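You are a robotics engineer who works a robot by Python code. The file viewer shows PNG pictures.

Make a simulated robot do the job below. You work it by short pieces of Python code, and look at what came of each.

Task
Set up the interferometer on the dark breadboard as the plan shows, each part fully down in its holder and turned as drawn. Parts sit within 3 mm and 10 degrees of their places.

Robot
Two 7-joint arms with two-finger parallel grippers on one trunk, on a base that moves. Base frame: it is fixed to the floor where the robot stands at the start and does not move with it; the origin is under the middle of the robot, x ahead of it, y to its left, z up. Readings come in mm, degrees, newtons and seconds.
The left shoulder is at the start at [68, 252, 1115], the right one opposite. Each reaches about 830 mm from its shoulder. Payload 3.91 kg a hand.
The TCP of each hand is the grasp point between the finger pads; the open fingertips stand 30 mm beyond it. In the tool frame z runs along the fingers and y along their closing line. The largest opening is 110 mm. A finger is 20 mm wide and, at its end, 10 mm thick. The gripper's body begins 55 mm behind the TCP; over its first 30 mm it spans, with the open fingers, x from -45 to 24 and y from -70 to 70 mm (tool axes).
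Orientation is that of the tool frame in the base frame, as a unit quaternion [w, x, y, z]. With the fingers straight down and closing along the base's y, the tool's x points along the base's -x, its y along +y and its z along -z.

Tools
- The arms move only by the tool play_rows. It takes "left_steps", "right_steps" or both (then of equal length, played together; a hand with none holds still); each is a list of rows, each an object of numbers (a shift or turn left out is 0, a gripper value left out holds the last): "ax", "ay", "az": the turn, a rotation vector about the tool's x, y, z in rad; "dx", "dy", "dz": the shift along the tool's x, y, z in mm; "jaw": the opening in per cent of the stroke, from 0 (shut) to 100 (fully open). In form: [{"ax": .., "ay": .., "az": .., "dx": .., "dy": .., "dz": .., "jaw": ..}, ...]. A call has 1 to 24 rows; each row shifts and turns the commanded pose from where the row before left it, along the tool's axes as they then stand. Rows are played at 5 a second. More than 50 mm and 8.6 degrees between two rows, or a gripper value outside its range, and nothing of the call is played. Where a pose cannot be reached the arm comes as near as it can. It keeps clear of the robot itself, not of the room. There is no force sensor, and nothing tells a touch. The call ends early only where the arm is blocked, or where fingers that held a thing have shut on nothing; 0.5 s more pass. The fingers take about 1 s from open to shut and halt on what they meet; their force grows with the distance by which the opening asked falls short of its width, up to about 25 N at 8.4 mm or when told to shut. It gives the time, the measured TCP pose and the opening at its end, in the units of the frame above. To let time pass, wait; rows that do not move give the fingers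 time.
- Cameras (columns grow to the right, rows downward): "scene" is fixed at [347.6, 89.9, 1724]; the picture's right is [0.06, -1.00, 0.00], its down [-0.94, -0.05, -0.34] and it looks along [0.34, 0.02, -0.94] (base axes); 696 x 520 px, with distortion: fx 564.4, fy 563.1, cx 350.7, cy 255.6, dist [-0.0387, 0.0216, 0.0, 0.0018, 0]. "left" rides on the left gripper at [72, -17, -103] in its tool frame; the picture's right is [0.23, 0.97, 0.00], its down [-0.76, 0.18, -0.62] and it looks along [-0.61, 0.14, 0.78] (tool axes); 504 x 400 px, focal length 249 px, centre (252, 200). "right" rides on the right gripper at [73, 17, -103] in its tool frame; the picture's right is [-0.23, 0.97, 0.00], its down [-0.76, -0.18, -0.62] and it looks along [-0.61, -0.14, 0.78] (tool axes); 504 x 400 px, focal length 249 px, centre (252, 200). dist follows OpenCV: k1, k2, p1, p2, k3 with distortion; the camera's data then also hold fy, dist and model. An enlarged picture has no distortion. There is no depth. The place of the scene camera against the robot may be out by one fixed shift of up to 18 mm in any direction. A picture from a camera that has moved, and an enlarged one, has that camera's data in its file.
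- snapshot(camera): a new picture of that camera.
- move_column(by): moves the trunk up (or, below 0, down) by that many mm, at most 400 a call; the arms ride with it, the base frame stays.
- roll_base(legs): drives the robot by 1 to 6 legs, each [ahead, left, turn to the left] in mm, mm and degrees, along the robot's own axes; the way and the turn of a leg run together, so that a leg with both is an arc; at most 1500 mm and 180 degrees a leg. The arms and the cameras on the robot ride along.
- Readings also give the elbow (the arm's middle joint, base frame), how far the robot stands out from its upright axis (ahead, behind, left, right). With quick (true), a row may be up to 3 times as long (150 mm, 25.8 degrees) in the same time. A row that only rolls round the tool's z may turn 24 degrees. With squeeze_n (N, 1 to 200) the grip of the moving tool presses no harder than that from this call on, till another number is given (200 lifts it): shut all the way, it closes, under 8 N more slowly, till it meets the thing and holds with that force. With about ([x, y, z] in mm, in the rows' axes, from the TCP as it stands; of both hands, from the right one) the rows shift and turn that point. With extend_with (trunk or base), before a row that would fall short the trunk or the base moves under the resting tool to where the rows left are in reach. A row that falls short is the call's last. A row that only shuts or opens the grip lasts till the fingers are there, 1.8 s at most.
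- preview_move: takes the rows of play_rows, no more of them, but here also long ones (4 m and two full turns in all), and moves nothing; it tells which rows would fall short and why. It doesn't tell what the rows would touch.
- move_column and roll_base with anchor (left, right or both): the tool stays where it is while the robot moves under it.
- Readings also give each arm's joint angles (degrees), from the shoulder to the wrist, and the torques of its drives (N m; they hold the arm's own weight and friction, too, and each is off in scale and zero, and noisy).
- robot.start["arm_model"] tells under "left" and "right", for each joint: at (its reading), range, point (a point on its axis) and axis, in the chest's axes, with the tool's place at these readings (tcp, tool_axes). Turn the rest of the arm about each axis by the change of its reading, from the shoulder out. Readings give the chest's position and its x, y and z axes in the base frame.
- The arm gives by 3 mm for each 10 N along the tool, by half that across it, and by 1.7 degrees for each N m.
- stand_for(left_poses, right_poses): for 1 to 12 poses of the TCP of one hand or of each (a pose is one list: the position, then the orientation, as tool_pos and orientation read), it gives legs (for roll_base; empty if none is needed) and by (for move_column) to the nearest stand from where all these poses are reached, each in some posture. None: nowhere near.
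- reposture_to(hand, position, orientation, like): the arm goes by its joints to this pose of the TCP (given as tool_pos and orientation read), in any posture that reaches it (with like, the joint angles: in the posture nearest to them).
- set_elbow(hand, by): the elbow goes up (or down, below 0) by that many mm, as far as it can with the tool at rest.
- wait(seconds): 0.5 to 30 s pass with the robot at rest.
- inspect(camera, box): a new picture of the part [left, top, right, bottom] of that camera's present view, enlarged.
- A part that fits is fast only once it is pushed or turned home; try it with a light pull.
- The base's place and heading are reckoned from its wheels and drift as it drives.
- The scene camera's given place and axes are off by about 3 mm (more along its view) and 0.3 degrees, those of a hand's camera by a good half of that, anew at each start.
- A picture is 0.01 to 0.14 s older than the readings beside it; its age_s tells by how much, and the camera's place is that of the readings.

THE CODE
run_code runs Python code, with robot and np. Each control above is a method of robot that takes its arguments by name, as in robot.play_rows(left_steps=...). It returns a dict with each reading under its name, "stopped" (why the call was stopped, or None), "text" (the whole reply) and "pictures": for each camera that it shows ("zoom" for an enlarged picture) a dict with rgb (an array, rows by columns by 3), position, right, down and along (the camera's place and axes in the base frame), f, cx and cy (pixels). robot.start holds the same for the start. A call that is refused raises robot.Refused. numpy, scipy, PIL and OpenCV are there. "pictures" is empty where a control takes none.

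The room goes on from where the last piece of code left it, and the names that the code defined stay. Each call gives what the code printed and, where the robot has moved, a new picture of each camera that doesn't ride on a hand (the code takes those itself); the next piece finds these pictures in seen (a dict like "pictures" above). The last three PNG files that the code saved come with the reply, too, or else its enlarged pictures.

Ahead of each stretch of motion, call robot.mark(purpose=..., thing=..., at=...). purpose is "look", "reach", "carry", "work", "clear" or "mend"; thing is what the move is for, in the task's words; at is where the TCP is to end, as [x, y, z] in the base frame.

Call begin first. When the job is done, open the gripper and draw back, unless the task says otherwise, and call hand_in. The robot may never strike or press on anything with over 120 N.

Request:
begin()

```text
The code runs in /workdir/runs/start0.
t: 0.0
left_tool_pos: [539.0, 227.8, 1008.4]
left_orientation: [0.0, 0.0, 1.0, 0.0]
left_gripper_width: 110.0
left_joint angles: [106.5, 37.0, -57.8, 94.3, 81.3, -115.2, 52.6]
left_joint torques: [19.79, 0.55, 8.81, 1.47, 0.03, 0.1, 0.04]
left_elbow: [348.2, 431.3, 1073.0]
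right_tool_pos: [289.2, -75.6, 1010.9]
right_orientation: [0.002, 0.0, 1.0, 0.0]
right_gripper_width: 110.0
right_joint angles: [107.5, 19.0, -61.4, 136.2, 100.8, -114.8, 116.8]
right_joint torques: [13.58, -0.24, 6.36, -0.91, -0.02, 0.1, -0.04]
right_elbow: [386.9, -336.2, 1068.8]
trunk travel left (down, up): [-380.0, 135.0]
robot x, y, heading: [0.1, -1.1, 0.0]
stands out: [592.0, 298.0, 512.0, 413.0]
chest position: [50.4, 0.1, 1124.5]
chest axes: [[0.878, 0.0, -0.4787], [0.0, 1.0, 0.0], [0.4787, 0.0, 0.878]]
at 0 s; pictures: scene
```

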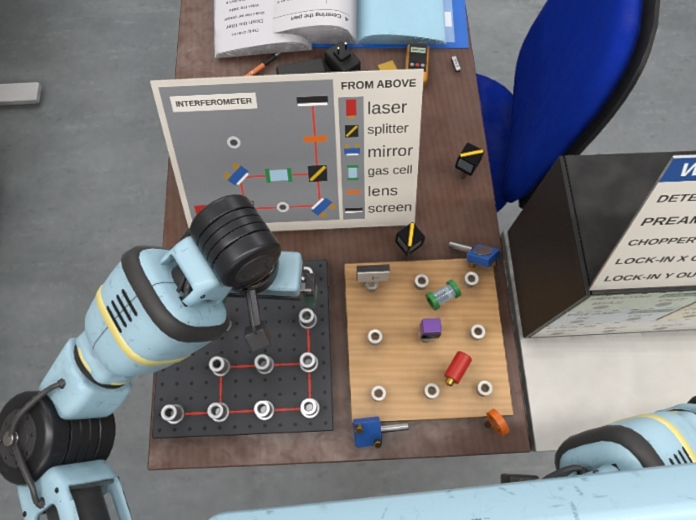

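```python
import json
from PIL import Image
print({k:(v if k not in('pictures',) else list(v)) for k,v in robot.start.items()})
def save(p,name):
    Image.fromarray(np.asarray(p['rgb']).astype('uint8')).save(name)
r=robot.inspect(camera='scene',box=[140,60,440,260])
print(r['text'])
print({k:v for k,v in r['pictures']['zoom'].items() if k!='rgb'}, r['pictures']['zoom']['rgb'].shape)
r=robot.inspect(camera='scene',box=[330,215,530,365])
r=robot.inspect(camera='scene',box=[330,315,530,465])
```

```text
{'stopped': None, 'text': 't: 0.0\nleft_tool_pos: [539.0, 227.8, 1008.4]\nleft_orientation: [0.0, 0.0, 1.0, 0.0]\nleft_gripper_width: 110.0\nleft_joint angles: [106.5, 37.0, -57.8, 94.3, 81.3, -115.2, 52.6]\nleft_joint torques: [19.79, 0.55, 8.81, 1.47, 0.03, 0.1, 0.04]\nleft_elbow: [348.2, 431.3, 1073.0]\nright_tool_pos: [289.2, -75.6, 1010.9]\nright_orientation: [0.002, 0.0, 1.0, 0.0]\nright_gripper_width: 110.0\nright_joint angles: [107.5, 19.0, -61.4, 136.2, 100.8, -114.8, 116.8]\nright_joint torques: [13.58, -0.24, 6.36, -0.91, -0.02, 0.1, -0.04]\nright_elbow: [386.9, -336.2, 1068.8]\ntrunk travel left (down, up): [-380.0, 135.0]\nrobot x, y, heading: [0.1, -1.1, 0.0]\nstands out: [592.0, 298.0, 512.0, 413.0]\nchest position: [50.4, 0.1, 1124.5]\nchest axes: [[0.878, 0.0, -0.4787], [0.0, 1.0, 0.0], [0.4787, 0.0, 0.878]]', 't': 0.0, 'left_tool_pos': [539.0, 227.8, 1008.4], 'left_orientation': [0.0, 0.0, 1.0, 0.0], 'left_gripper_width': 110.0, 'left_joint angles': [106.5, 37.0, -57.8, 94.3, 81.3, -115.2, 52.6], 'left_joint torques': [19.79, 0.55, 8.81, 1.47, 0.03, 0.1, 0.04], 'left_elbow': [348.2, 431.3, 1073.0], 'right_tool_pos': [289.2, -75.6, 1010.9], 'right_orientation': [0.002, 0.0, 1.0, 0.0], 'right_gripper_width': 110.0, 'right_joint angles': [107.5, 19.0, -61.4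, 136.2, 100.8, -114.8, 116.8], 'right_joint torques': [13.58, -0.24, 6.36, -0.91, -0.02, 0.1, -0.04], 'right_elbow': [386.9, -336.2, 1068.8], 'trunk travel left (down, up)': [-380.0, 135.0], 'robot x, y, heading': [0.1, -1.1, 0.0], 'stands out': [592.0, 298.0, 512.0, 413.0], 'chest position': [50.4, 0.1, 1124.5], 'chest axes': [[0.878, 0.0, -0.4787], [0.0, 1.0, 0.0], [0.4787, 0.0, 0.878]], 'pictures': ['scene', 'right', 'left'], 'arm_model': {'left': {'at': [106.48, 36.98, -57.81, 94.27, 81.33, -115.17, 52.62], 'range': [[-66.0, 170.0], [-23.0, 147.0], [-147.0, 147.0], [2.0, 144.0], [-164.0, 164.0], [-115.0, 115.0], [-172.0, 172.0]], 'point': [[20.0, 182.0, 0.0], [20.0, 252.0, 0.0], [96.5, 312.1, 22.6], [285.1, 431.9, 95.1], [336.2, 377.7, 165.9], [394.5, 227.5, 298.8], [420.8, 227.5, 250.5]], 'axis': [[0.0, -1.0, 0.0], [-0.2836, 0.0, 0.9589], [-0.7661, -0.6015, -0.2266], [0.5473, -0.4255, -0.7207], [-0.2791, 0.719, -0.6365], [-0.6976, -0.6073, -0.3802], [-0.4786, 0.0, 0.8781]], 'slides': [False, False, False, False, False, False, False], 'tcp': [485.4, 227.5, 132.0], 'tool_axes': [[-0.8781, -0.0003, -0.4786], [-0.0002, 1.0, -0.0002], [0.4786, 0.0, -0.8781]]}, 'right': {'at': [107.45, 19.04, -61.43, 136.24, 100.76, -114.82, 116.84], 'range': [[-66.0, 170.0], [-23.0, 147.0], [-147.0, 147.0], [2.0, 144.0], [-164.0, 164.0], [-115.0, 115.0], [-172.0, 172.0]], 'point': [[20.0, -182.0, 0.0], [20.0, -252.0, 0.0], [110.0, -284.6, 28.3], [324.0, -335.7, 110.6], [290.3, -244.8, 145.0], [173.1, -75.7, 180.5], [199.6, -75.7, 132.3]], 'axis': [[0.0, -1.0, 0.0], [0.2999, 0.0, -0.954], [0.9018, -0.3263, 0.2835], [-0.4123, -0.452, 0.791], [-0.5614, 0.8099, 0.1702], [0.7819, 0.4518, 0.4295], [0.4816, -0.0003, -0.8764]], 'slides': [False, False, False, False, False, False, False], 'tcp':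 [264.6, -75.7, 14.0], 'tool_axes': [[-0.8764, -0.0002, -0.4816], [-0.0001, 1.0, -0.0004], [0.4816, -0.0003, -0.8764]]}}}
2.30 times; it has an f, cx and cy of its own
{'position': array([ 347.6,   89.9, 1724. ]), 'right': array([ 0.0551, -0.9985,  0.    ]), 'down': array([-0.9404, -0.0519, -0.336 ]), 'along': array([ 0.3355,  0.0185, -0.9419]), 'f': 1297.8, 'cx': 490.0, 'cy': 481.0, 'age_s': 0.087} (517, 696, 3)
at 0 s; pictures: 002_zoom.png, 003_zoom.png, 004_zoom.png
```

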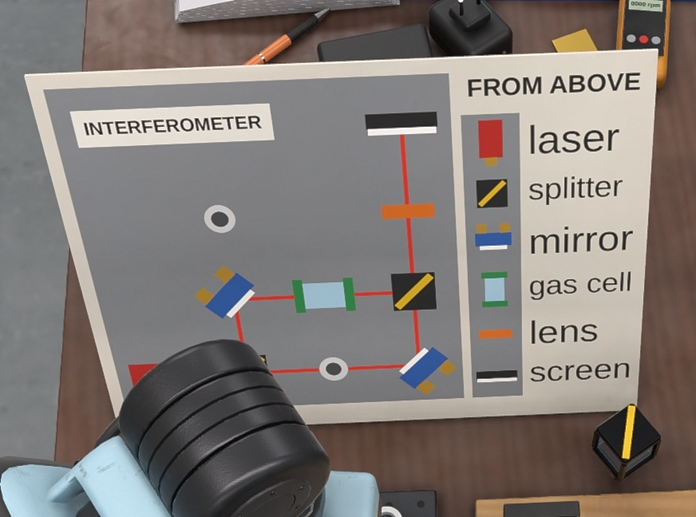

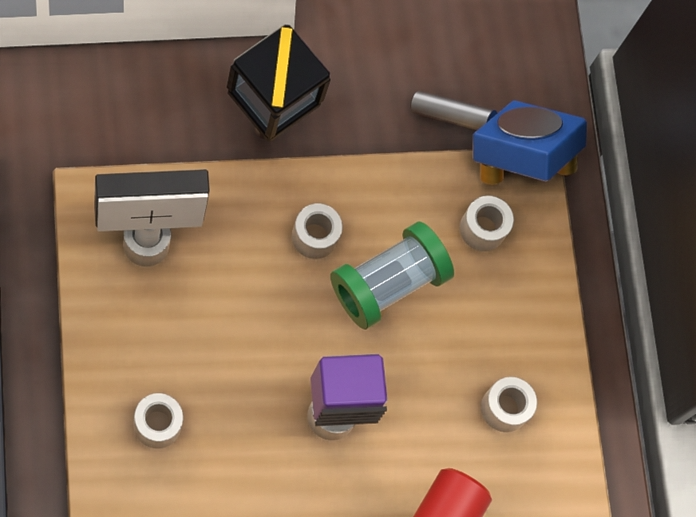

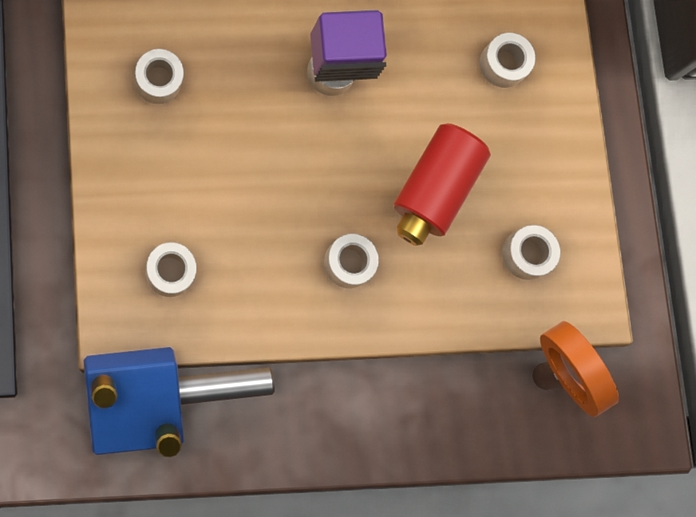

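```python
for c in ['left','right']:
    r=robot.snapshot(camera=c); p=r['pictures'][c]
    Image.fromarray(p['rgb']).resize((1008,800),Image.LANCZOS).save(c+'.png')
    print({k:v for k,v in p.items() if k!='rgb'})
r=robot.inspect(camera='scene',box=[140,250,350,450]); save(r['pictures']['zoom'],'z.png')
print({k:v for k,v in robot.start['pictures']['scene'].items() if k!='rgb'})
```

```text
{'position': array([ 467.9,  210.3, 1110.9]), 'right': array([-2.271e-01,  9.739e-01,  1.000e-04]), 'down': array([0.7611, 0.1774, 0.6239]), 'along': array([ 0.6076,  0.1417, -0.7815]), 'f': 249.3, 'cx': 252.0, 'cy': 200.0, 'age_s': 0.028}
{'position': array([ 216.6,  -58.8, 1112.2]), 'right': array([0.2266, 0.974 , 0.001 ]), 'down': array([ 0.7588, -0.1772,  0.6267]), 'along': array([ 0.6106, -0.1413, -0.7792]), 'f': 249.3, 'cx': 252.0, 'cy': 200.0, 'age_s': 0.046}
{'position': array([ 347.6,   89.9, 1724. ]), 'right': array([ 0.0551, -0.9985,  0.    ]), 'down': array([-0.9404, -0.0519, -0.336 ]), 'along': array([ 0.3355,  0.0185, -0.9419]), 'f': 564.4, 'cx': 350.7, 'cy': 255.6, 'fy': 563.1, 'dist': array([-0.0387,  0.0216,  0.    ,  0.0018,  0.    ]), 'model': 'radial', 'age_s': 0.087}
at 0 s; pictures: left.png, right.png, z.png
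```

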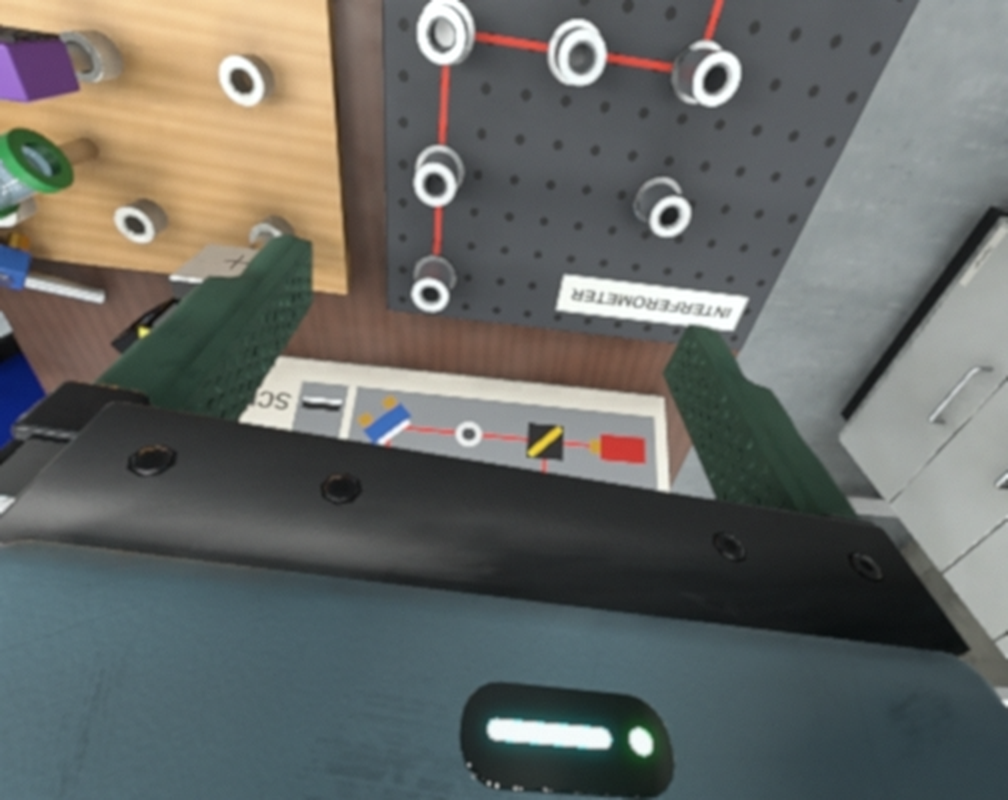

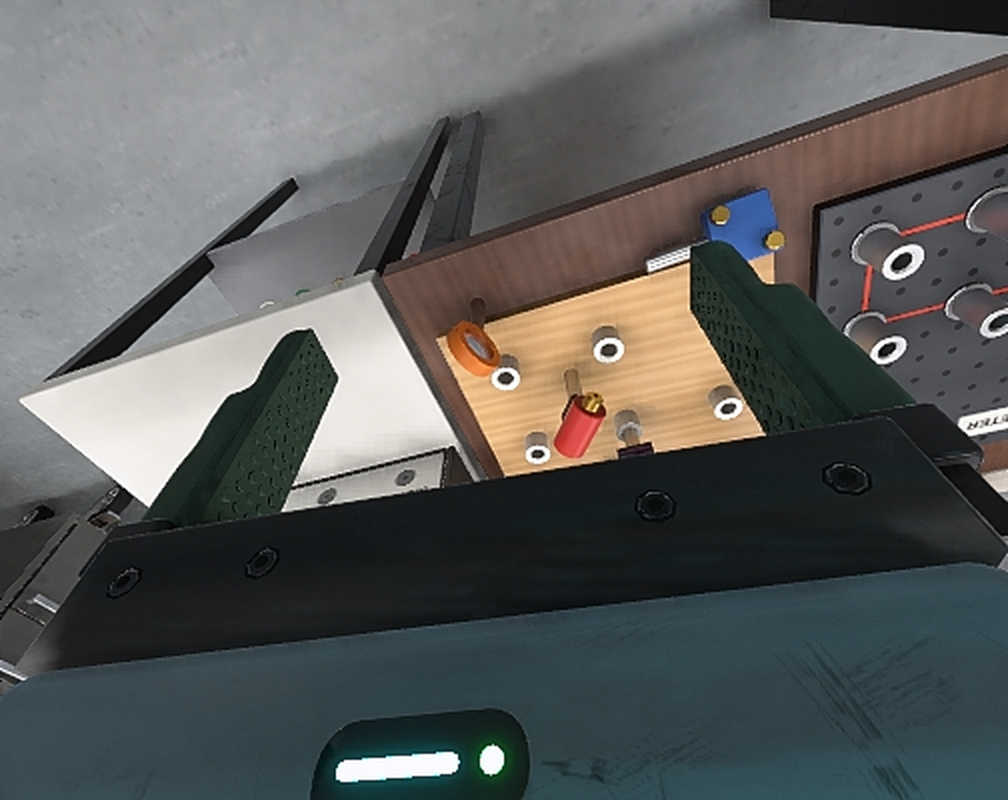

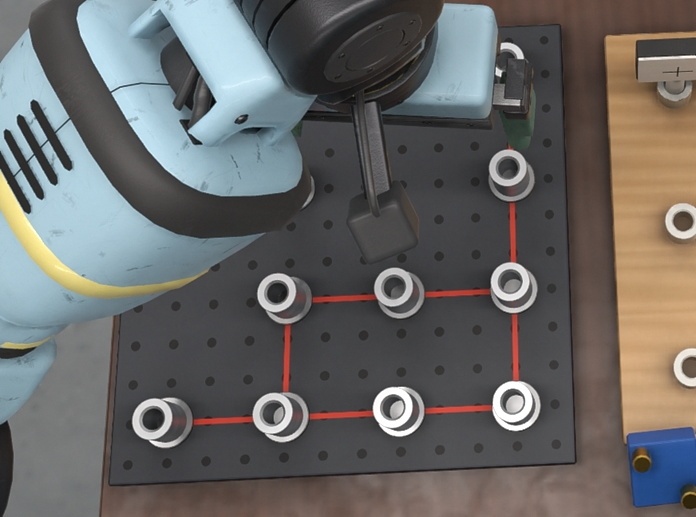

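```python
def zoom(cam,box,name=None):
    r=robot.inspect(camera=cam,box=[int(b) for b in box]); p=r['pictures']['zoom']
    if name: save(p,name)
    return p
ZL1=zoom('left',[150,170,350,270],'a.png')
ZR1=zoom('right',[210,130,340,240],'b.png')
ZR2=zoom('right',[310,80,410,160],'c.png')
for p in (ZL1,ZR1,ZR2): print({k:v for k,v in p.items() if k!='rgb'},p['rgb'].shape)
```

```text
{'position': array([ 467.9,  210.3, 1110.9]), 'right': array([-2.271e-01,  9.739e-01,  1.000e-04]), 'down': array([0.7611, 0.1774, 0.6239]), 'along': array([ 0.6076,  0.1417, -0.7815]), 'f': 628.2, 'cx': 257.0, 'cy': 149.6, 'age_s': 0.028} (400, 504, 3)
{'position': array([ 216.6,  -58.8, 1112.2]), 'right': array([0.2266, 0.974 , 0.001 ]), 'down': array([ 0.7588, -0.1772,  0.6267]), 'along': array([ 0.6106, -0.1413, -0.7792]), 'f': 906.5, 'cx': 168.4, 'cy': 254.5, 'age_s': 0.046} (400, 504, 3)
{'position': array([ 216.6,  -58.8, 1112.2]), 'right': array([0.2266, 0.974 , 0.001 ]), 'down': array([ 0.7588, -0.1772,  0.6267]), 'along': array([ 0.6106, -0.1413, -0.7792]), 'f': 1246.4, 'cx': -288.0, 'cy': 600.0, 'age_s': 0.046} (400, 504, 3)
at 0 s; pictures: a.png, b.png, c.png
```

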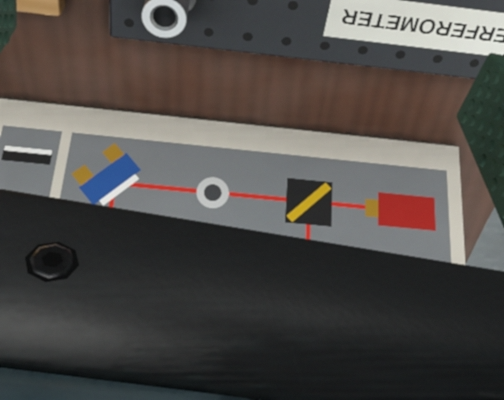

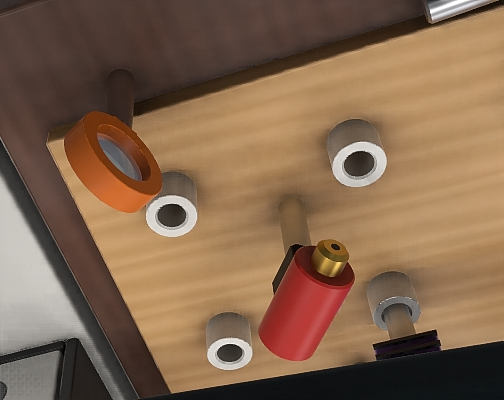

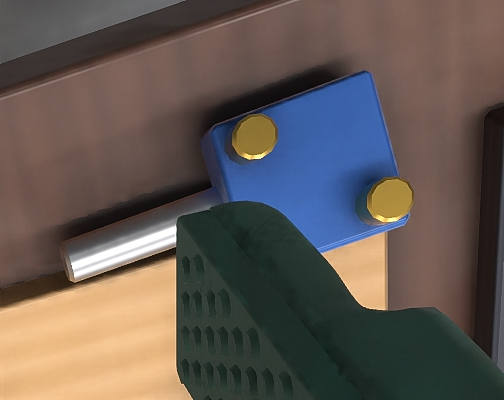

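```python
import cv2
from scipy.spatial.transform import Rotation as Rot
from scipy.optimize import least_squares
def camR(p):
    R=np.array([p['right'],p['down'],p['along']],float)
    u,s,vt=np.linalg.svd(R); return u@vt
def ray(p,uv):
    uv=np.array(uv,float)
    if 'dist' in p and p['dist'] is not None:
        K=np.array([[p['f'],0,p['cx']],[0,p.get('fy',p['f']),p['cy']],[0,0,1]])
        xy=cv2.undistortPoints(uv.reshape(1,1,2),K,np.array(p['dist'],float)).ravel()
    else: xy=np.array([(uv[0]-p['cx'])/p['f'],(uv[1]-p['cy'])/p['f']])
    d=camR(p).T@np.array([xy[0],xy[1],1]); return np.array(p['position'],float),d/np.linalg.norm(d)
def proj(p,X):
    X=np.atleast_2d(np.array(X,float)); q=(X-np.array(p['position']))@camR(p).T
    if 'dist' in p and p['dist'] is not None:
        K=np.array([[p['f'],0,p['cx']],[0,p.get('fy',p['f']),p['cy']],[0,0,1]])
        return cv2.projectPoints(q,np.zeros(3),np.zeros(3),K,np.array(p['dist'],float))[0].reshape(-1,2)
    return np.c_[q[:,0]/q[:,2]*p['f']+p['cx'],q[:,1]/q[:,2]*p['f']+p['cy']]
def onz(p,uv,z):
    o,d=ray(p,uv); return o+d*(z-o[2])/d[2]
def tri(*obs):
    A=np.zeros((3,3));b=np.zeros(3);rs=[]
    for p,uv in obs:
        o,d=ray(p,uv);M=np.eye(3)-np.outer(d,d);A+=M;b+=M@o;rs.append((o,M))
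    X=np.linalg.solve(A,b); return X,[round(float(np.linalg.norm(M@(X-o))),2) for o,M in rs]
np.set_printoptions(precision=2,suppress=True,linewidth=160)
S0=robot.start['pictures']['scene'];L0=robot.start['pictures']['left'];R0=robot.start['pictures']['right']
print(tri((S0,(307.5,360)),(L0,(221.5,16)),(R0,(444,174))))
print(tri((L0,(221.5,16)),(R0,(444,174))))
print(tri((S0,(307.5,360)),(L0,(221.5,16))))
print(tri((S0,(307.5,360)),(R0,(444,174))))
print(tri((S0,(375.5,336.5)),(L0,(121,40))))
print(tri((L0,(121,40)),(R0,(364,204))))
a=zoom('scene',[145,345,290,440],'a.png');b=zoom('scene',[240,300,400,430],'b.png');c=zoom('left',[190,0,390,170],'c.png')
```

```text
(array([488.97, 177.57, 789.08]), [9.2, 5.03, 4.28])
(array([487.2 , 181.99, 788.51]), [0.26, 0.26])
(array([494.52, 175.77, 748.46]), [5.88, 5.88])
(array([488.14, 173.78, 793.36]), [6.51, 6.51])
(array([546.34,  57.26, 737.74]), [3.1, 3.1])
(array([536.6 ,  71.24, 772.16]), [0.49, 0.49])
at 0 s; pictures: a.png, b.png, c.png
```

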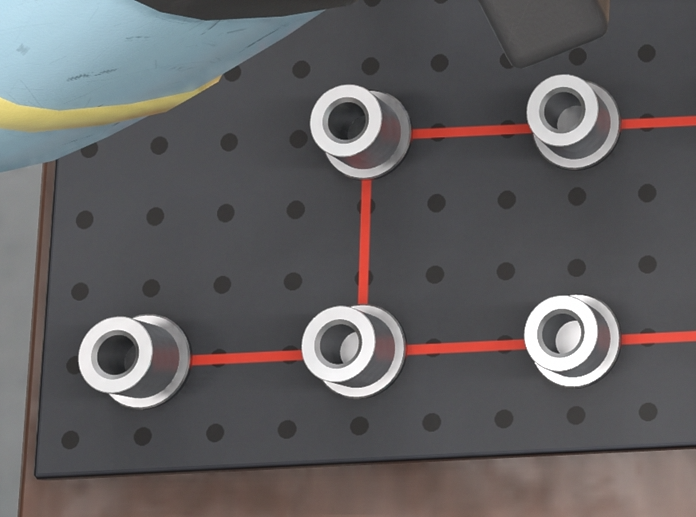

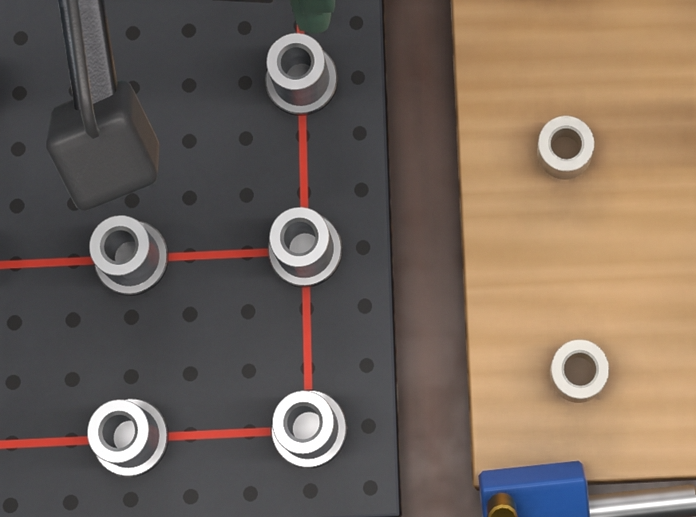

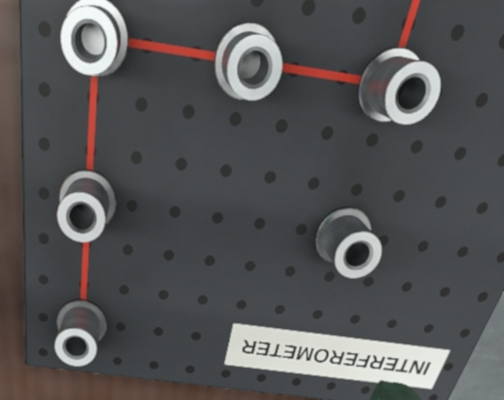

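```python
from scipy.ndimage import map_coordinates, gaussian_filter
SZ={'scene':(696,520),'left':(504,400),'right':(504,400)}
def zoom_at(cam,X,k=5,base=None,name=None):
    if base is None: base=robot.snapshot(camera=cam)['pictures'][cam]
    u,v=proj(base,X)[0];W,H=SZ[cam];w,h=W/k,H/k
    l=min(max(u-w/2,0),W-w);t=min(max(v-h/2,0),H-h)
    return zoom(cam,[l,t,l+w,t+h],name)
def samp(p,X,img=None):
    uv=proj(p,X.reshape(-1,3))
    if img is None: img=p['rgb'].astype(float).mean(2)
    return map_coordinates(img,[uv[:,1],uv[:,0]],order=1,mode='nearest').reshape(X.shape[:-1])
def ortho(p,c,half=30,res=0.15):
    n=int(2*half/res); g=(np.arange(n)-(n-1)/2)*res
    X=np.stack(np.broadcast_arrays(c[0]-g[:,None],c[1]-g[None,:],c[2]+0*g[:,None]),-1)
    uv=proj(p,X.reshape(-1,3)).reshape(n,n,2).astype('float32')
    return cv2.remap(p['rgb'],uv[...,0],uv[...,1],cv2.INTER_LINEAR)
def ringfit(p,c,ri,ro,search=4):
    img=gaussian_filter(p['rgb'].astype(float).min(2),0.8)
    th=np.linspace(0,2*np.pi,72,endpoint=False);U=np.c_[np.cos(th),np.sin(th),0*th]
    c=np.array(c,float);best=None
    g=np.arange(-search,search+.01,0.5)
    C=np.array([c+[a,b,0] for a in g for b in g])
    f=lambda r: samp(p,C[:,None,:]+r*U[None],img)
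    s=(f(ri+1)+f(ro-1)+f((ri+ro)/2)-1.5*f(ri-1)-f(ro+1)).mean(1)
    c=C[np.argmax(s)]
    for it in range(3):
        P=[]
        for k,(r0,sg) in enumerate(((ri,1),(ro,-1))):
            rr=r0+np.arange(-1.5,1.51,0.05)
            I=samp(p,c+U[:,None,:]*rr[None,:,None],img)
            G=sg*np.gradient(gaussian_filter(I,(0,2)),axis=1);j=G.argmax(1)
            for i in range(len(th)):
                if 2<j[i]<len(rr)-3 and G[i,j[i]]>0.8: P.append([*(c+U[i]*rr[j[i]])[:2],k])
        P=np.array(P)
        o=least_squares(lambda q:np.hypot(P[:,0]-q[0],P[:,1]-q[1])-np.where(P[:,2]==0,q[2],q[3]),[c[0],c[1],ri,ro],loss='cauchy',f_scale=0.12)
        c=np.array([o.x[0],o.x[1],c[2]]);ri,ro=o.x[2:]
    return c,ri,ro,float(np.median(abs(o.fun))),len(P)
Hs={'00':(169,412),'01':(216,410),'02':(263,408),'03':(309,406),'11':(218,363),'12':(263,361),'13':(308,359),'23':(307,315)}
Ts={'t00':(378.5,393),'t01':(432,390.5),'t02':(485,388),'t10':(375.5,336.5),'t12':(478,331),'t21':(422,280),'t22':(471,278)}
OBS=[]
for n,uv in {**Hs,**Ts}.items():
    z=772 if n[0]=='t' else 788
    X=onz(S0,uv,z);p=zoom_at('scene',X,6,S0)
    c,ri,ro,e,N=ringfit(p,X,7.3,12)
    print(n,c,round(ri,2),round(ro,2),round(e,3),N); OBS.append(('scene',n,p,proj(p,c)[0],c,ri,ro))
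save(p,'a.png')
```

```text
00 [396.1  386.98 788.  ] 8.06 12.39 0.046 144
01 [403.76 312.11 788.  ] 8.06 12.36 0.045 144
02 [411.32 237.17 788.  ] 8.04 12.36 0.047 144
03 [419.02 162.27 788.  ] 8.03 12.35 0.047 144
11 [478.65 319.74 788.  ] 8.06 12.39 0.046 144
12 [486.37 244.8  788.  ] 8.07 12.38 0.045 144
13 [494.   169.93 788.  ] 8.06 12.35 0.044 144
23 [569.03 177.59 788.  ] 8.06 12.37 0.045 144
t00 [448.13  49.64 772.  ] 6.73 11.97 0.049 144
t01 [457.08 -38.34 772.  ] 6.74 11.94 0.049 144
t02 [ 466.   -126.22  772.  ] 6.74 11.97 0.052 144
t10 [542.86  59.26 772.  ] 6.73 11.98 0.051 144
t12 [ 560.85 -116.51  772.  ] 6.75 11.99 0.096 144
t21 [646.71 -18.92 772.  ] 6.74 12.0 0.094 144
t22 [ 655.85 -106.73  772.  ] 6.74 11.98 0.097 144
at 0 s; pictures: a.png
```

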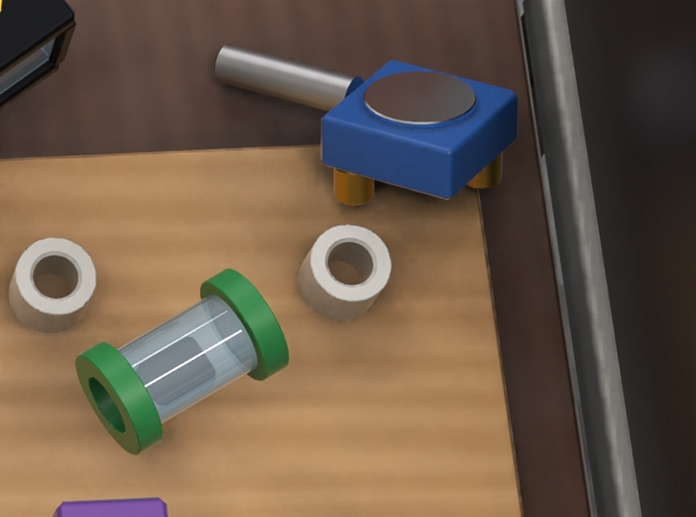

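```python
off=np.array([-6.5,12,0])
P0={o[1]:o[4]+off for o in OBS}
P0['33']=2*P0['23']-P0['13'];P0['21']=P0['11']+P0['23']-P0['13']
for cam,base,names in (('left',L0,['13','12','11','23','33','21','t10','t21']),('right',R0,['03','13','t10','t01','t02','t12'])):
    for n in names:
        p=zoom_at(cam,P0[n],6,base)
        ri,ro=(6.74,12) if n[0]=='t' else (8.05,12.35)
        c,ri,ro,e,N=ringfit(p,P0[n],ri,ro,6)
        print(cam,n,c,c-P0[n],round(ri,2),round(ro,2),round(e,3),N); OBS.append((cam,n,p,proj(p,c)[0],c,ri,ro))
```

```text
left 13 [488.53 181.45 788.  ] [ 1.02 -0.48  0.  ] 8.04 12.34 0.007 144
left 12 [481.17 256.39 788.  ] [ 1.31 -0.41  0.  ] 8.06 12.34 0.007 144
left 11 [473.82 331.22 788.  ] [ 1.67 -0.51  0.  ] 8.05 12.38 0.05 144
left 23 [563.44 188.8  788.  ] [ 0.91 -0.79  0.  ] 8.04 12.39 0.002 144
left 33 [638.34 196.15 788.  ] [ 0.79 -1.1   0.  ] 8.03 12.46 0.047 144
left 21 [548.67 338.53 788.  ] [ 1.5  -0.87  0.  ] 8.04 12.42 0.048 144
left t10 [536.94  71.26 772.  ] [0.57 0.   0.  ] 6.69 11.93 0.1 144
left t21 [640.01  -6.96 772.  ] [-0.21 -0.04  0.  ] 6.68 11.74 0.053 144
right 03 [415.22 175.56 788.  ] [2.7  1.28 0.  ] 8.09 12.39 0.054 136
right 13 [490.41 183.11 788.  ] [2.9  1.18 0.  ] 8.07 12.41 0.094 131
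right t10 [538.38  71.55 772.  ] [2.01 0.29 0.  ] 6.54 12.0 0.14 144
right t01 [452.27 -25.93 772.  ] [1.69 0.41 0.  ] 6.7 12.0 0.101 144
right t02 [ 461.06 -113.83  772.  ] [1.56 0.39 0.  ] 6.66 11.99 0.137 144
right t12 [ 555.94 -104.23  772.  ] [1.59 0.28 0.  ] 6.38 12.01 0.144 144
at 0 s; pictures: 040_zoom.png, 041_zoom.png, 042_zoom.png
```

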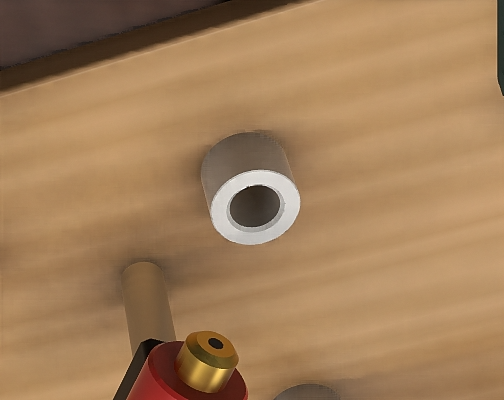

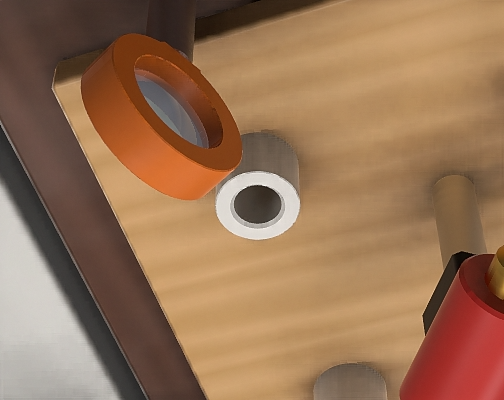

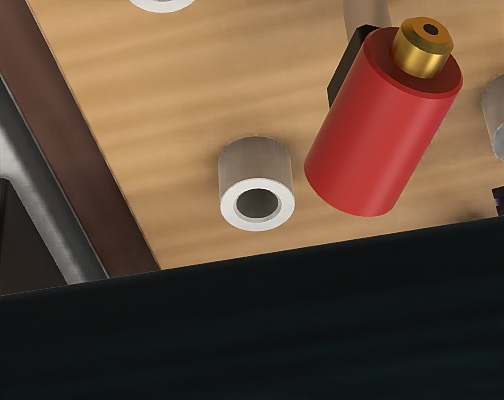

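```python
CAL={c:np.zeros(6) for c in SZ}   # shift in camera axes (mm), turn in camera axes (deg)
def cor(p,cam,cal=None):
    k=(CAL if cal is None else cal)[cam];R=camR(p);q=dict(p)
    q['position']=np.array(p['position'])+R.T@k[:3]
    R2=Rot.from_rotvec(np.radians(k[3:])).as_matrix().T@R
    q['right'],q['down'],q['along']=R2;return q
def gridpt(n,g):
    if n[0]=='t':
        i,j=int(n[1]),int(n[2]);a=g[8];return g[5:8]+i*g[9]*np.array([np.cos(a),np.sin(a),0])+j*g[10]*np.array([np.sin(a),-np.cos(a),0])
    i,j=int(n[0]),int(n[1]);a=g[3];return g[:3]+g[4]*(i*np.array([np.cos(a),np.sin(a),0])+j*np.array([np.sin(a),-np.cos(a),0]))
def BA(verbose=True):
    global G
    def res(x):
        cal={'scene':x[11:17],'left':x[17:23],'right':x[23:29]};r=[]
        for o in OBS:
            cam,n,p,uv=o[:4];q=cor(p,cam,cal);X=gridpt(n,x)
            d=np.linalg.norm(X-q['position'])
            r+=list((proj(q,X)[0]-uv)*d/p['f']/(0.08 if cam=='scene' else 0.15))
        r+=list(x[11:14]/11)+list(x[14:17]/0.25)+list(x[17:20]/[1.3,1.3,2])+list(x[20:23]/0.15)+list(x[23:26]/[1.3,1.3,2])+list(x[26:29]/0.15)
        return np.array(r)
    x0=np.r_[390,399,788,0.1,75,442,61,772,0.1,95,88,np.zeros(18)]
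    o=least_squares(res,x0,x_scale='jac');x=o.x;G=x[:11]
    CAL.update({'scene':x[11:17],'left':x[17:23],'right':x[23:29]})
    if verbose:
        sd=np.sqrt(np.diag(np.linalg.inv(o.jac.T@o.jac)))
        print(G,np.degrees(G[[3,8]]),CAL,'\nsd',sd,'\nres',o.fun)
BA()
```

```text
[391.54 397.99 789.42   0.1   75.1  442.74  61.47 772.3    0.1   95.09  88.08] [5.71 5.72] {'scene': array([-9.87,  4.84,  0.34,  0.01, -0.1 ,  0.15]), 'left': array([-0.3 ,  0.42, -0.61, -0.02,  0.06, -0.07]), 'right': array([ 0.08, -0.42,  0.53,  0.  , -0.04,  0.01])} 
sd [1.34 2.09 2.32 0.   0.42 1.37 1.03 2.44 0.   0.53 0.49 1.89 2.31 3.32 0.11 0.1  0.1  1.12 1.14 1.55 0.11 0.09 0.09 1.22 1.07 1.42 0.09 0.09 0.09] 
res [-0.09  0.26 -0.05  0.4  -0.31 -0.99  0.16 -0.3  -0.02 -0.28 -0.55  0.36  0.31  0.    0.5   0.76  0.62  0.91 -0.74  0.31 -0.46 -0.69 -0.11 -0.33 -0.13 -0.85
 -0.13 -0.37  1.02  0.86 -0.04  0.15 -0.45 -0.08  0.03 -0.06  0.1  -0.04  0.2  -0.16  0.23  0.32 -0.04 -0.26  0.02  0.17 -0.08 -0.14 -0.01  0.29  0.05 -0.23
  0.07 -0.17  0.18  0.02 -0.17  0.19 -0.9   0.44  0.03  0.03 -0.39  0.61 -0.23  0.32 -0.31 -0.14  0.41 -0.47  0.06 -0.32  0.27  0.03 -0.24  0.07]
at 0 s; pictures: none, as the robot has not moved
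```

```python
def zs(u,v,name=None,k=6):
    w,h=696/k,520/k
    return zoom('scene',[u-w/2,v-h/2,u+w/2,v+h/2],name)
Zm1=zs(380,430,'a.png',8);Zs1=zs(410,240,'b.png',9);Zs2=zs(469,162,'c.png',9)
```

```text
at 0 s; pictures: a.png, b.png, c.png
```

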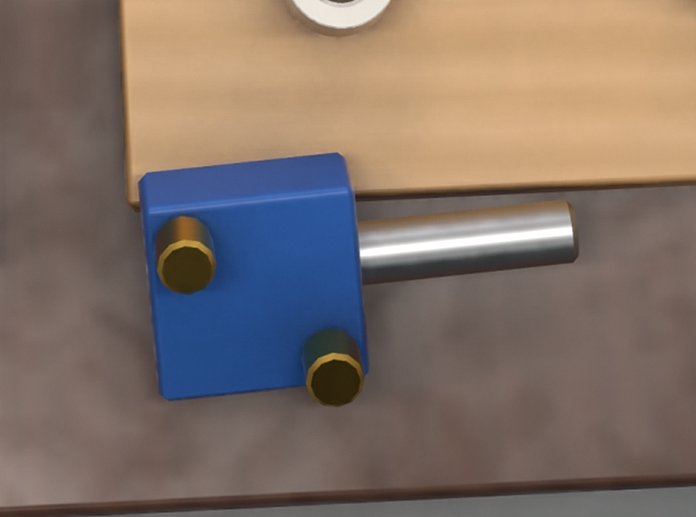

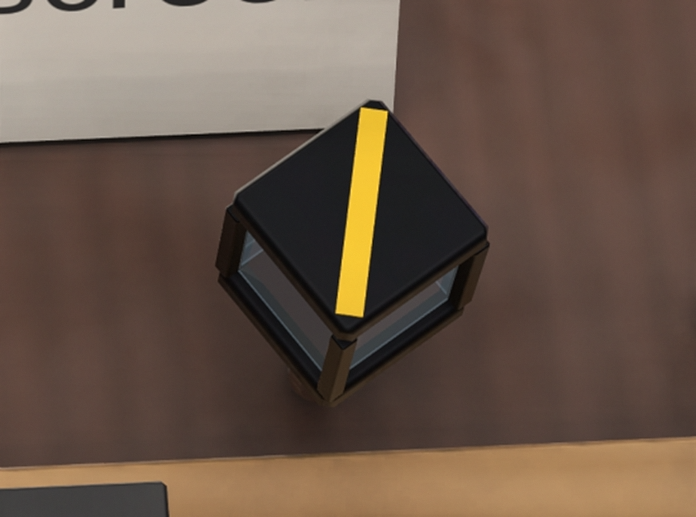

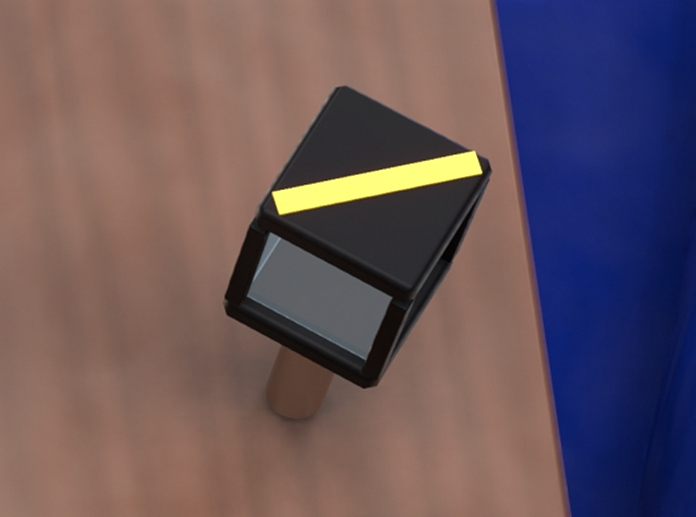

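```python
Zm2=zs(474,255,'a.png',9);Zle=zs(497,421,'b.png',9);Zla=zs(458,368,'c.png',9)
```

```text
at 0 s; pictures: a.png, b.png, c.png
```

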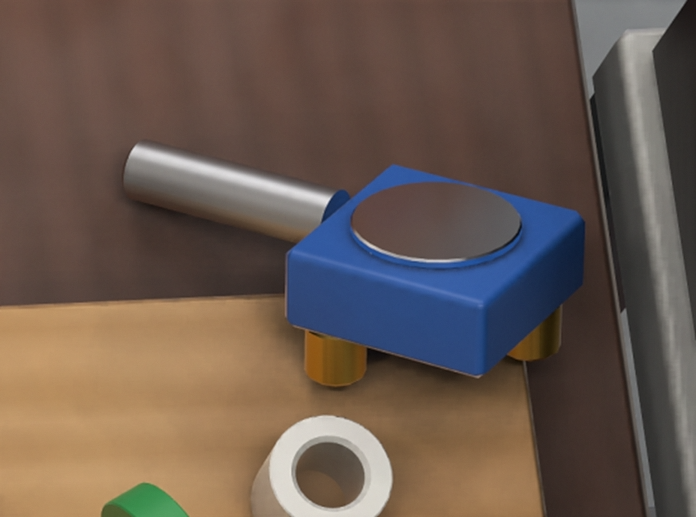

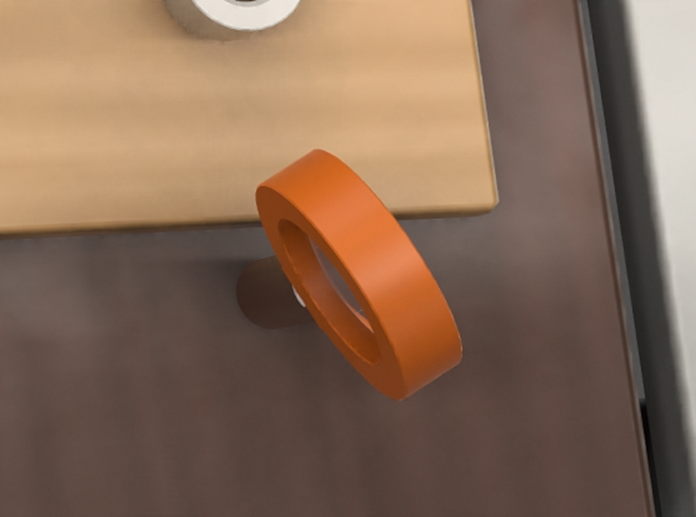

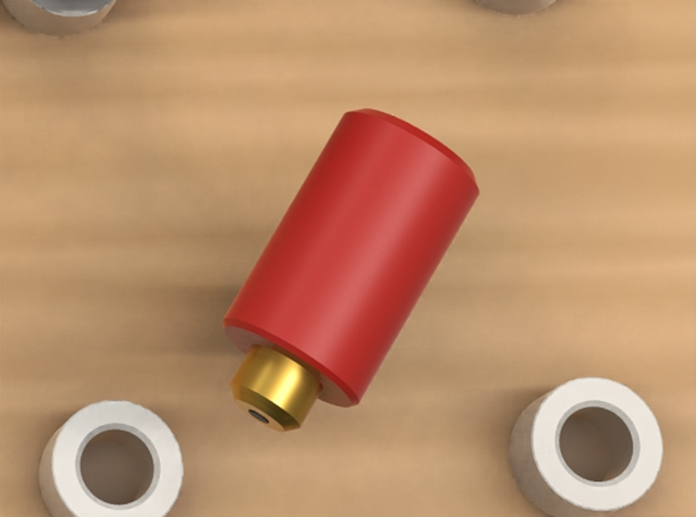

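```python
Zsc=zs(373,277,'a.png',9);Zg=zs(443,296,'b.png',9);ZLg=zoom('left',[0,50,160,180],'c.png')
```

```text
at 0 s; pictures: a.png, b.png, c.png
```

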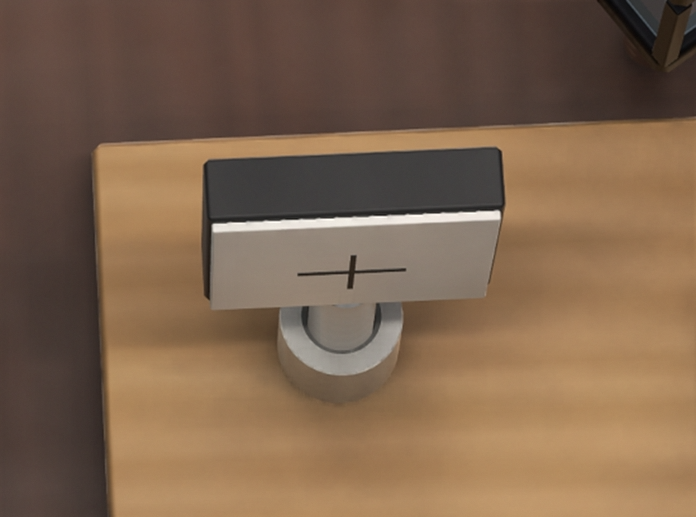

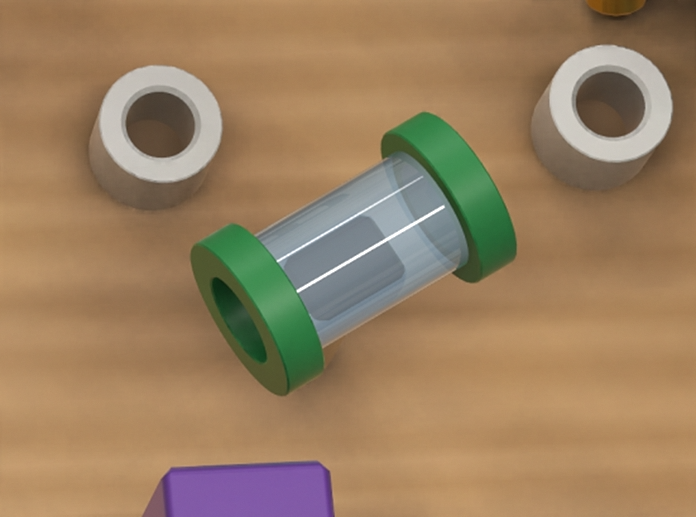

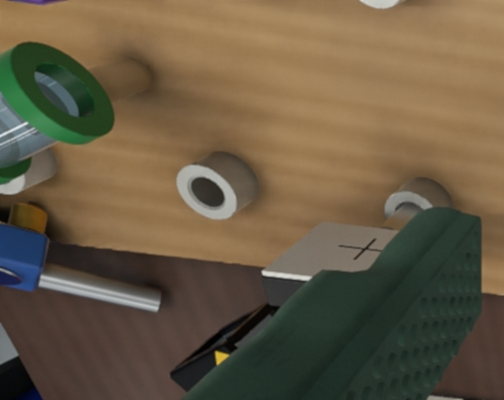

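```python
def BA(verbose=True,extra=None):
    global G
    def res(x):
        cal={'scene':x[11:17],'left':x[17:23],'right':x[23:29]};r=[]
        for o in OBS:
            cam,n,p,uv=o[:4];q=cor(p,cam,cal);X=gridpt(n,x)
            d=np.linalg.norm(X-q['position'])
            r+=list((proj(q,X)[0]-uv)*d/p['f']/(0.08 if cam=='scene' else 0.25))
        r+=list(x[11:14]/11)+list(x[14:17]/0.25)+list(x[17:20]/[1.3,1.3,2])+list(x[20:23]/0.15)+list(x[23:26]/[1.3,1.3,2])+list(x[26:29]/0.15)
        r+=[(x[4]-75)/0.02]
        if extra: r+=list(extra(cal))
        return np.array(r)
    x0=np.r_[390,399,788,0.1,75,442,61,772,0.1,95,88,np.zeros(18)]
    o=least_squares(res,x0,x_scale='jac');x=o.x;G=x[:11]
    CAL.update({'scene':x[11:17],'left':x[17:23],'right':x[23:29]})
    if verbose:
        sd=np.sqrt(np.diag(np.linalg.inv(o.jac.T@o.jac)))
        print(G,np.degrees(G[[3,8]]),CAL,'\nsd',sd,'\nrms',np.sqrt(np.mean(o.fun**2)))
    return o
BA()
s=lambda p:cor(p,'scene');l=lambda p:cor(p,'left');rr=lambda p:cor(p,'right')
print('m1 knobA',tri((s(Zm1),(186,266)),(rr(ZR2),(390,200))))
print('m1 knobB',tri((s(Zm1),(335,379)),(rr(ZR2),(254,136))))
print('m1 postend',tri((s(Zm1),(574,232)),(rr(ZR2),(67,262))))
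print('m1 corner top near',tri((s(Zm1),(161,400)),(rr(ZR2),(370,71))))
print('m1 corner top far',tri((s(Zm1),(144,211)),(rr(ZR2),(411,223))))
print('m1 corner bot near',tri((s(Zm1),(369,378)),(rr(ZR2),(210,127))))
print('laser aperture',tri((s(Zla),(259,416)),(rr(ZR1),(335,247))))
print('lens foot',tri((s(Zle),(270,293)),(rr(ZR1),(120,80))))
print('tray corner',tri((s(Zle),(498,208)),(rr(ZR1),(47,143))))
print('tray corner far left',tri((s(Zsc),(93,146)),(l(L0),(173.5,147))))
print('m2 post end',tri((s(Zm2),(136,171)),(l(ZLg),(159,300))))
print('screen cross',tri((s(Zsc),(352,272)),(l(ZLg),(364,249))))
print('screen top corner',tri((s(Zsc),(501,212)),(l(ZLg),(263,271))))
print('gas end centre',tri((s(Zg),(239,320)),(l(ZLg),(62,91))))
print('t20',gridpt('t20',G),'t11',gridpt('t11',G))
for n in ['00','01','03','11','12','13','23','33']: print(n,gridpt(n,G))
```

```text
[391.45 397.59 789.86   0.1   75.   442.55  61.5  772.78   0.1   94.96  87.96] [5.7  5.71] {'scene': array([-9.92,  5.03,  1.06, -0.  , -0.09,  0.16]), 'left': array([-0.34,  0.29, -0.74, -0.01,  0.05, -0.07]), 'right': array([ 0.17, -0.3 ,  0.59,  0.01, -0.02,  0.01])} 
sd [1.32 1.08 1.3  0.   0.02 1.23 1.07 1.37 0.   0.1  0.11 2.01 2.12 1.41 0.11 0.11 0.1  1.04 1.04 1.42 0.12 0.1  0.09 1.04 1.04 1.42 0.11 0.11 0.09] 
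rms 0.3765656442577072
m1 knobA (array([381.28,  90.82, 782.58]), [0.11, 0.11])
m1 knobB (array([361.44,  59.37, 768.21]), [0.02, 0.02])
m1 postend (array([393.28,  10.27, 754.83]), [0.24, 0.24])
m1 corner top near (array([355.87,  94.35, 754.93]), [0.25, 0.25])
m1 corner top far (array([391.92,  99.71, 777.31]), [0.32, 0.32])
m1 corner bot near (array([362.15,  51.91, 754.02]), [0.19, 0.19])
laser aperture (array([455.59, -44.29, 821.49]), [0.0, 0.0])
lens foot (array([ 403.97, -124.69,  738.94]), [0.01, 0.01])
tray corner (array([ 420.47, -163.72,  753.07]), [0.32, 0.32])
tray corner far left (array([670.13, 130.94, 754.33]), [0.04, 0.04])
m2 post end (array([720.9 , -61.83, 745.5 ]), [0.02, 0.02])
screen cross (array([625.27,  79.63, 822.01]), [0.13, 0.13])
screen top corner (array([629.91,  53.6 , 846.41]), [0.32, 0.32])
gas end centre (array([588.06, -16.25, 823.29]), [0.22, 0.22])
t20 [631.53  80.41 772.78] t11 [545.8  -16.57 772.78]
00 [391.45 397.59 789.86]
01 [398.9  322.96 789.86]
03 [413.81 173.7  789.86]
11 [473.53 330.41 789.86]
12 [480.99 255.79 789.86]
13 [488.44 181.16 789.86]
23 [563.07 188.61 789.86]
33 [637.7  196.07 789.86]
at 0 s; pictures: none, as the robot has not moved
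```

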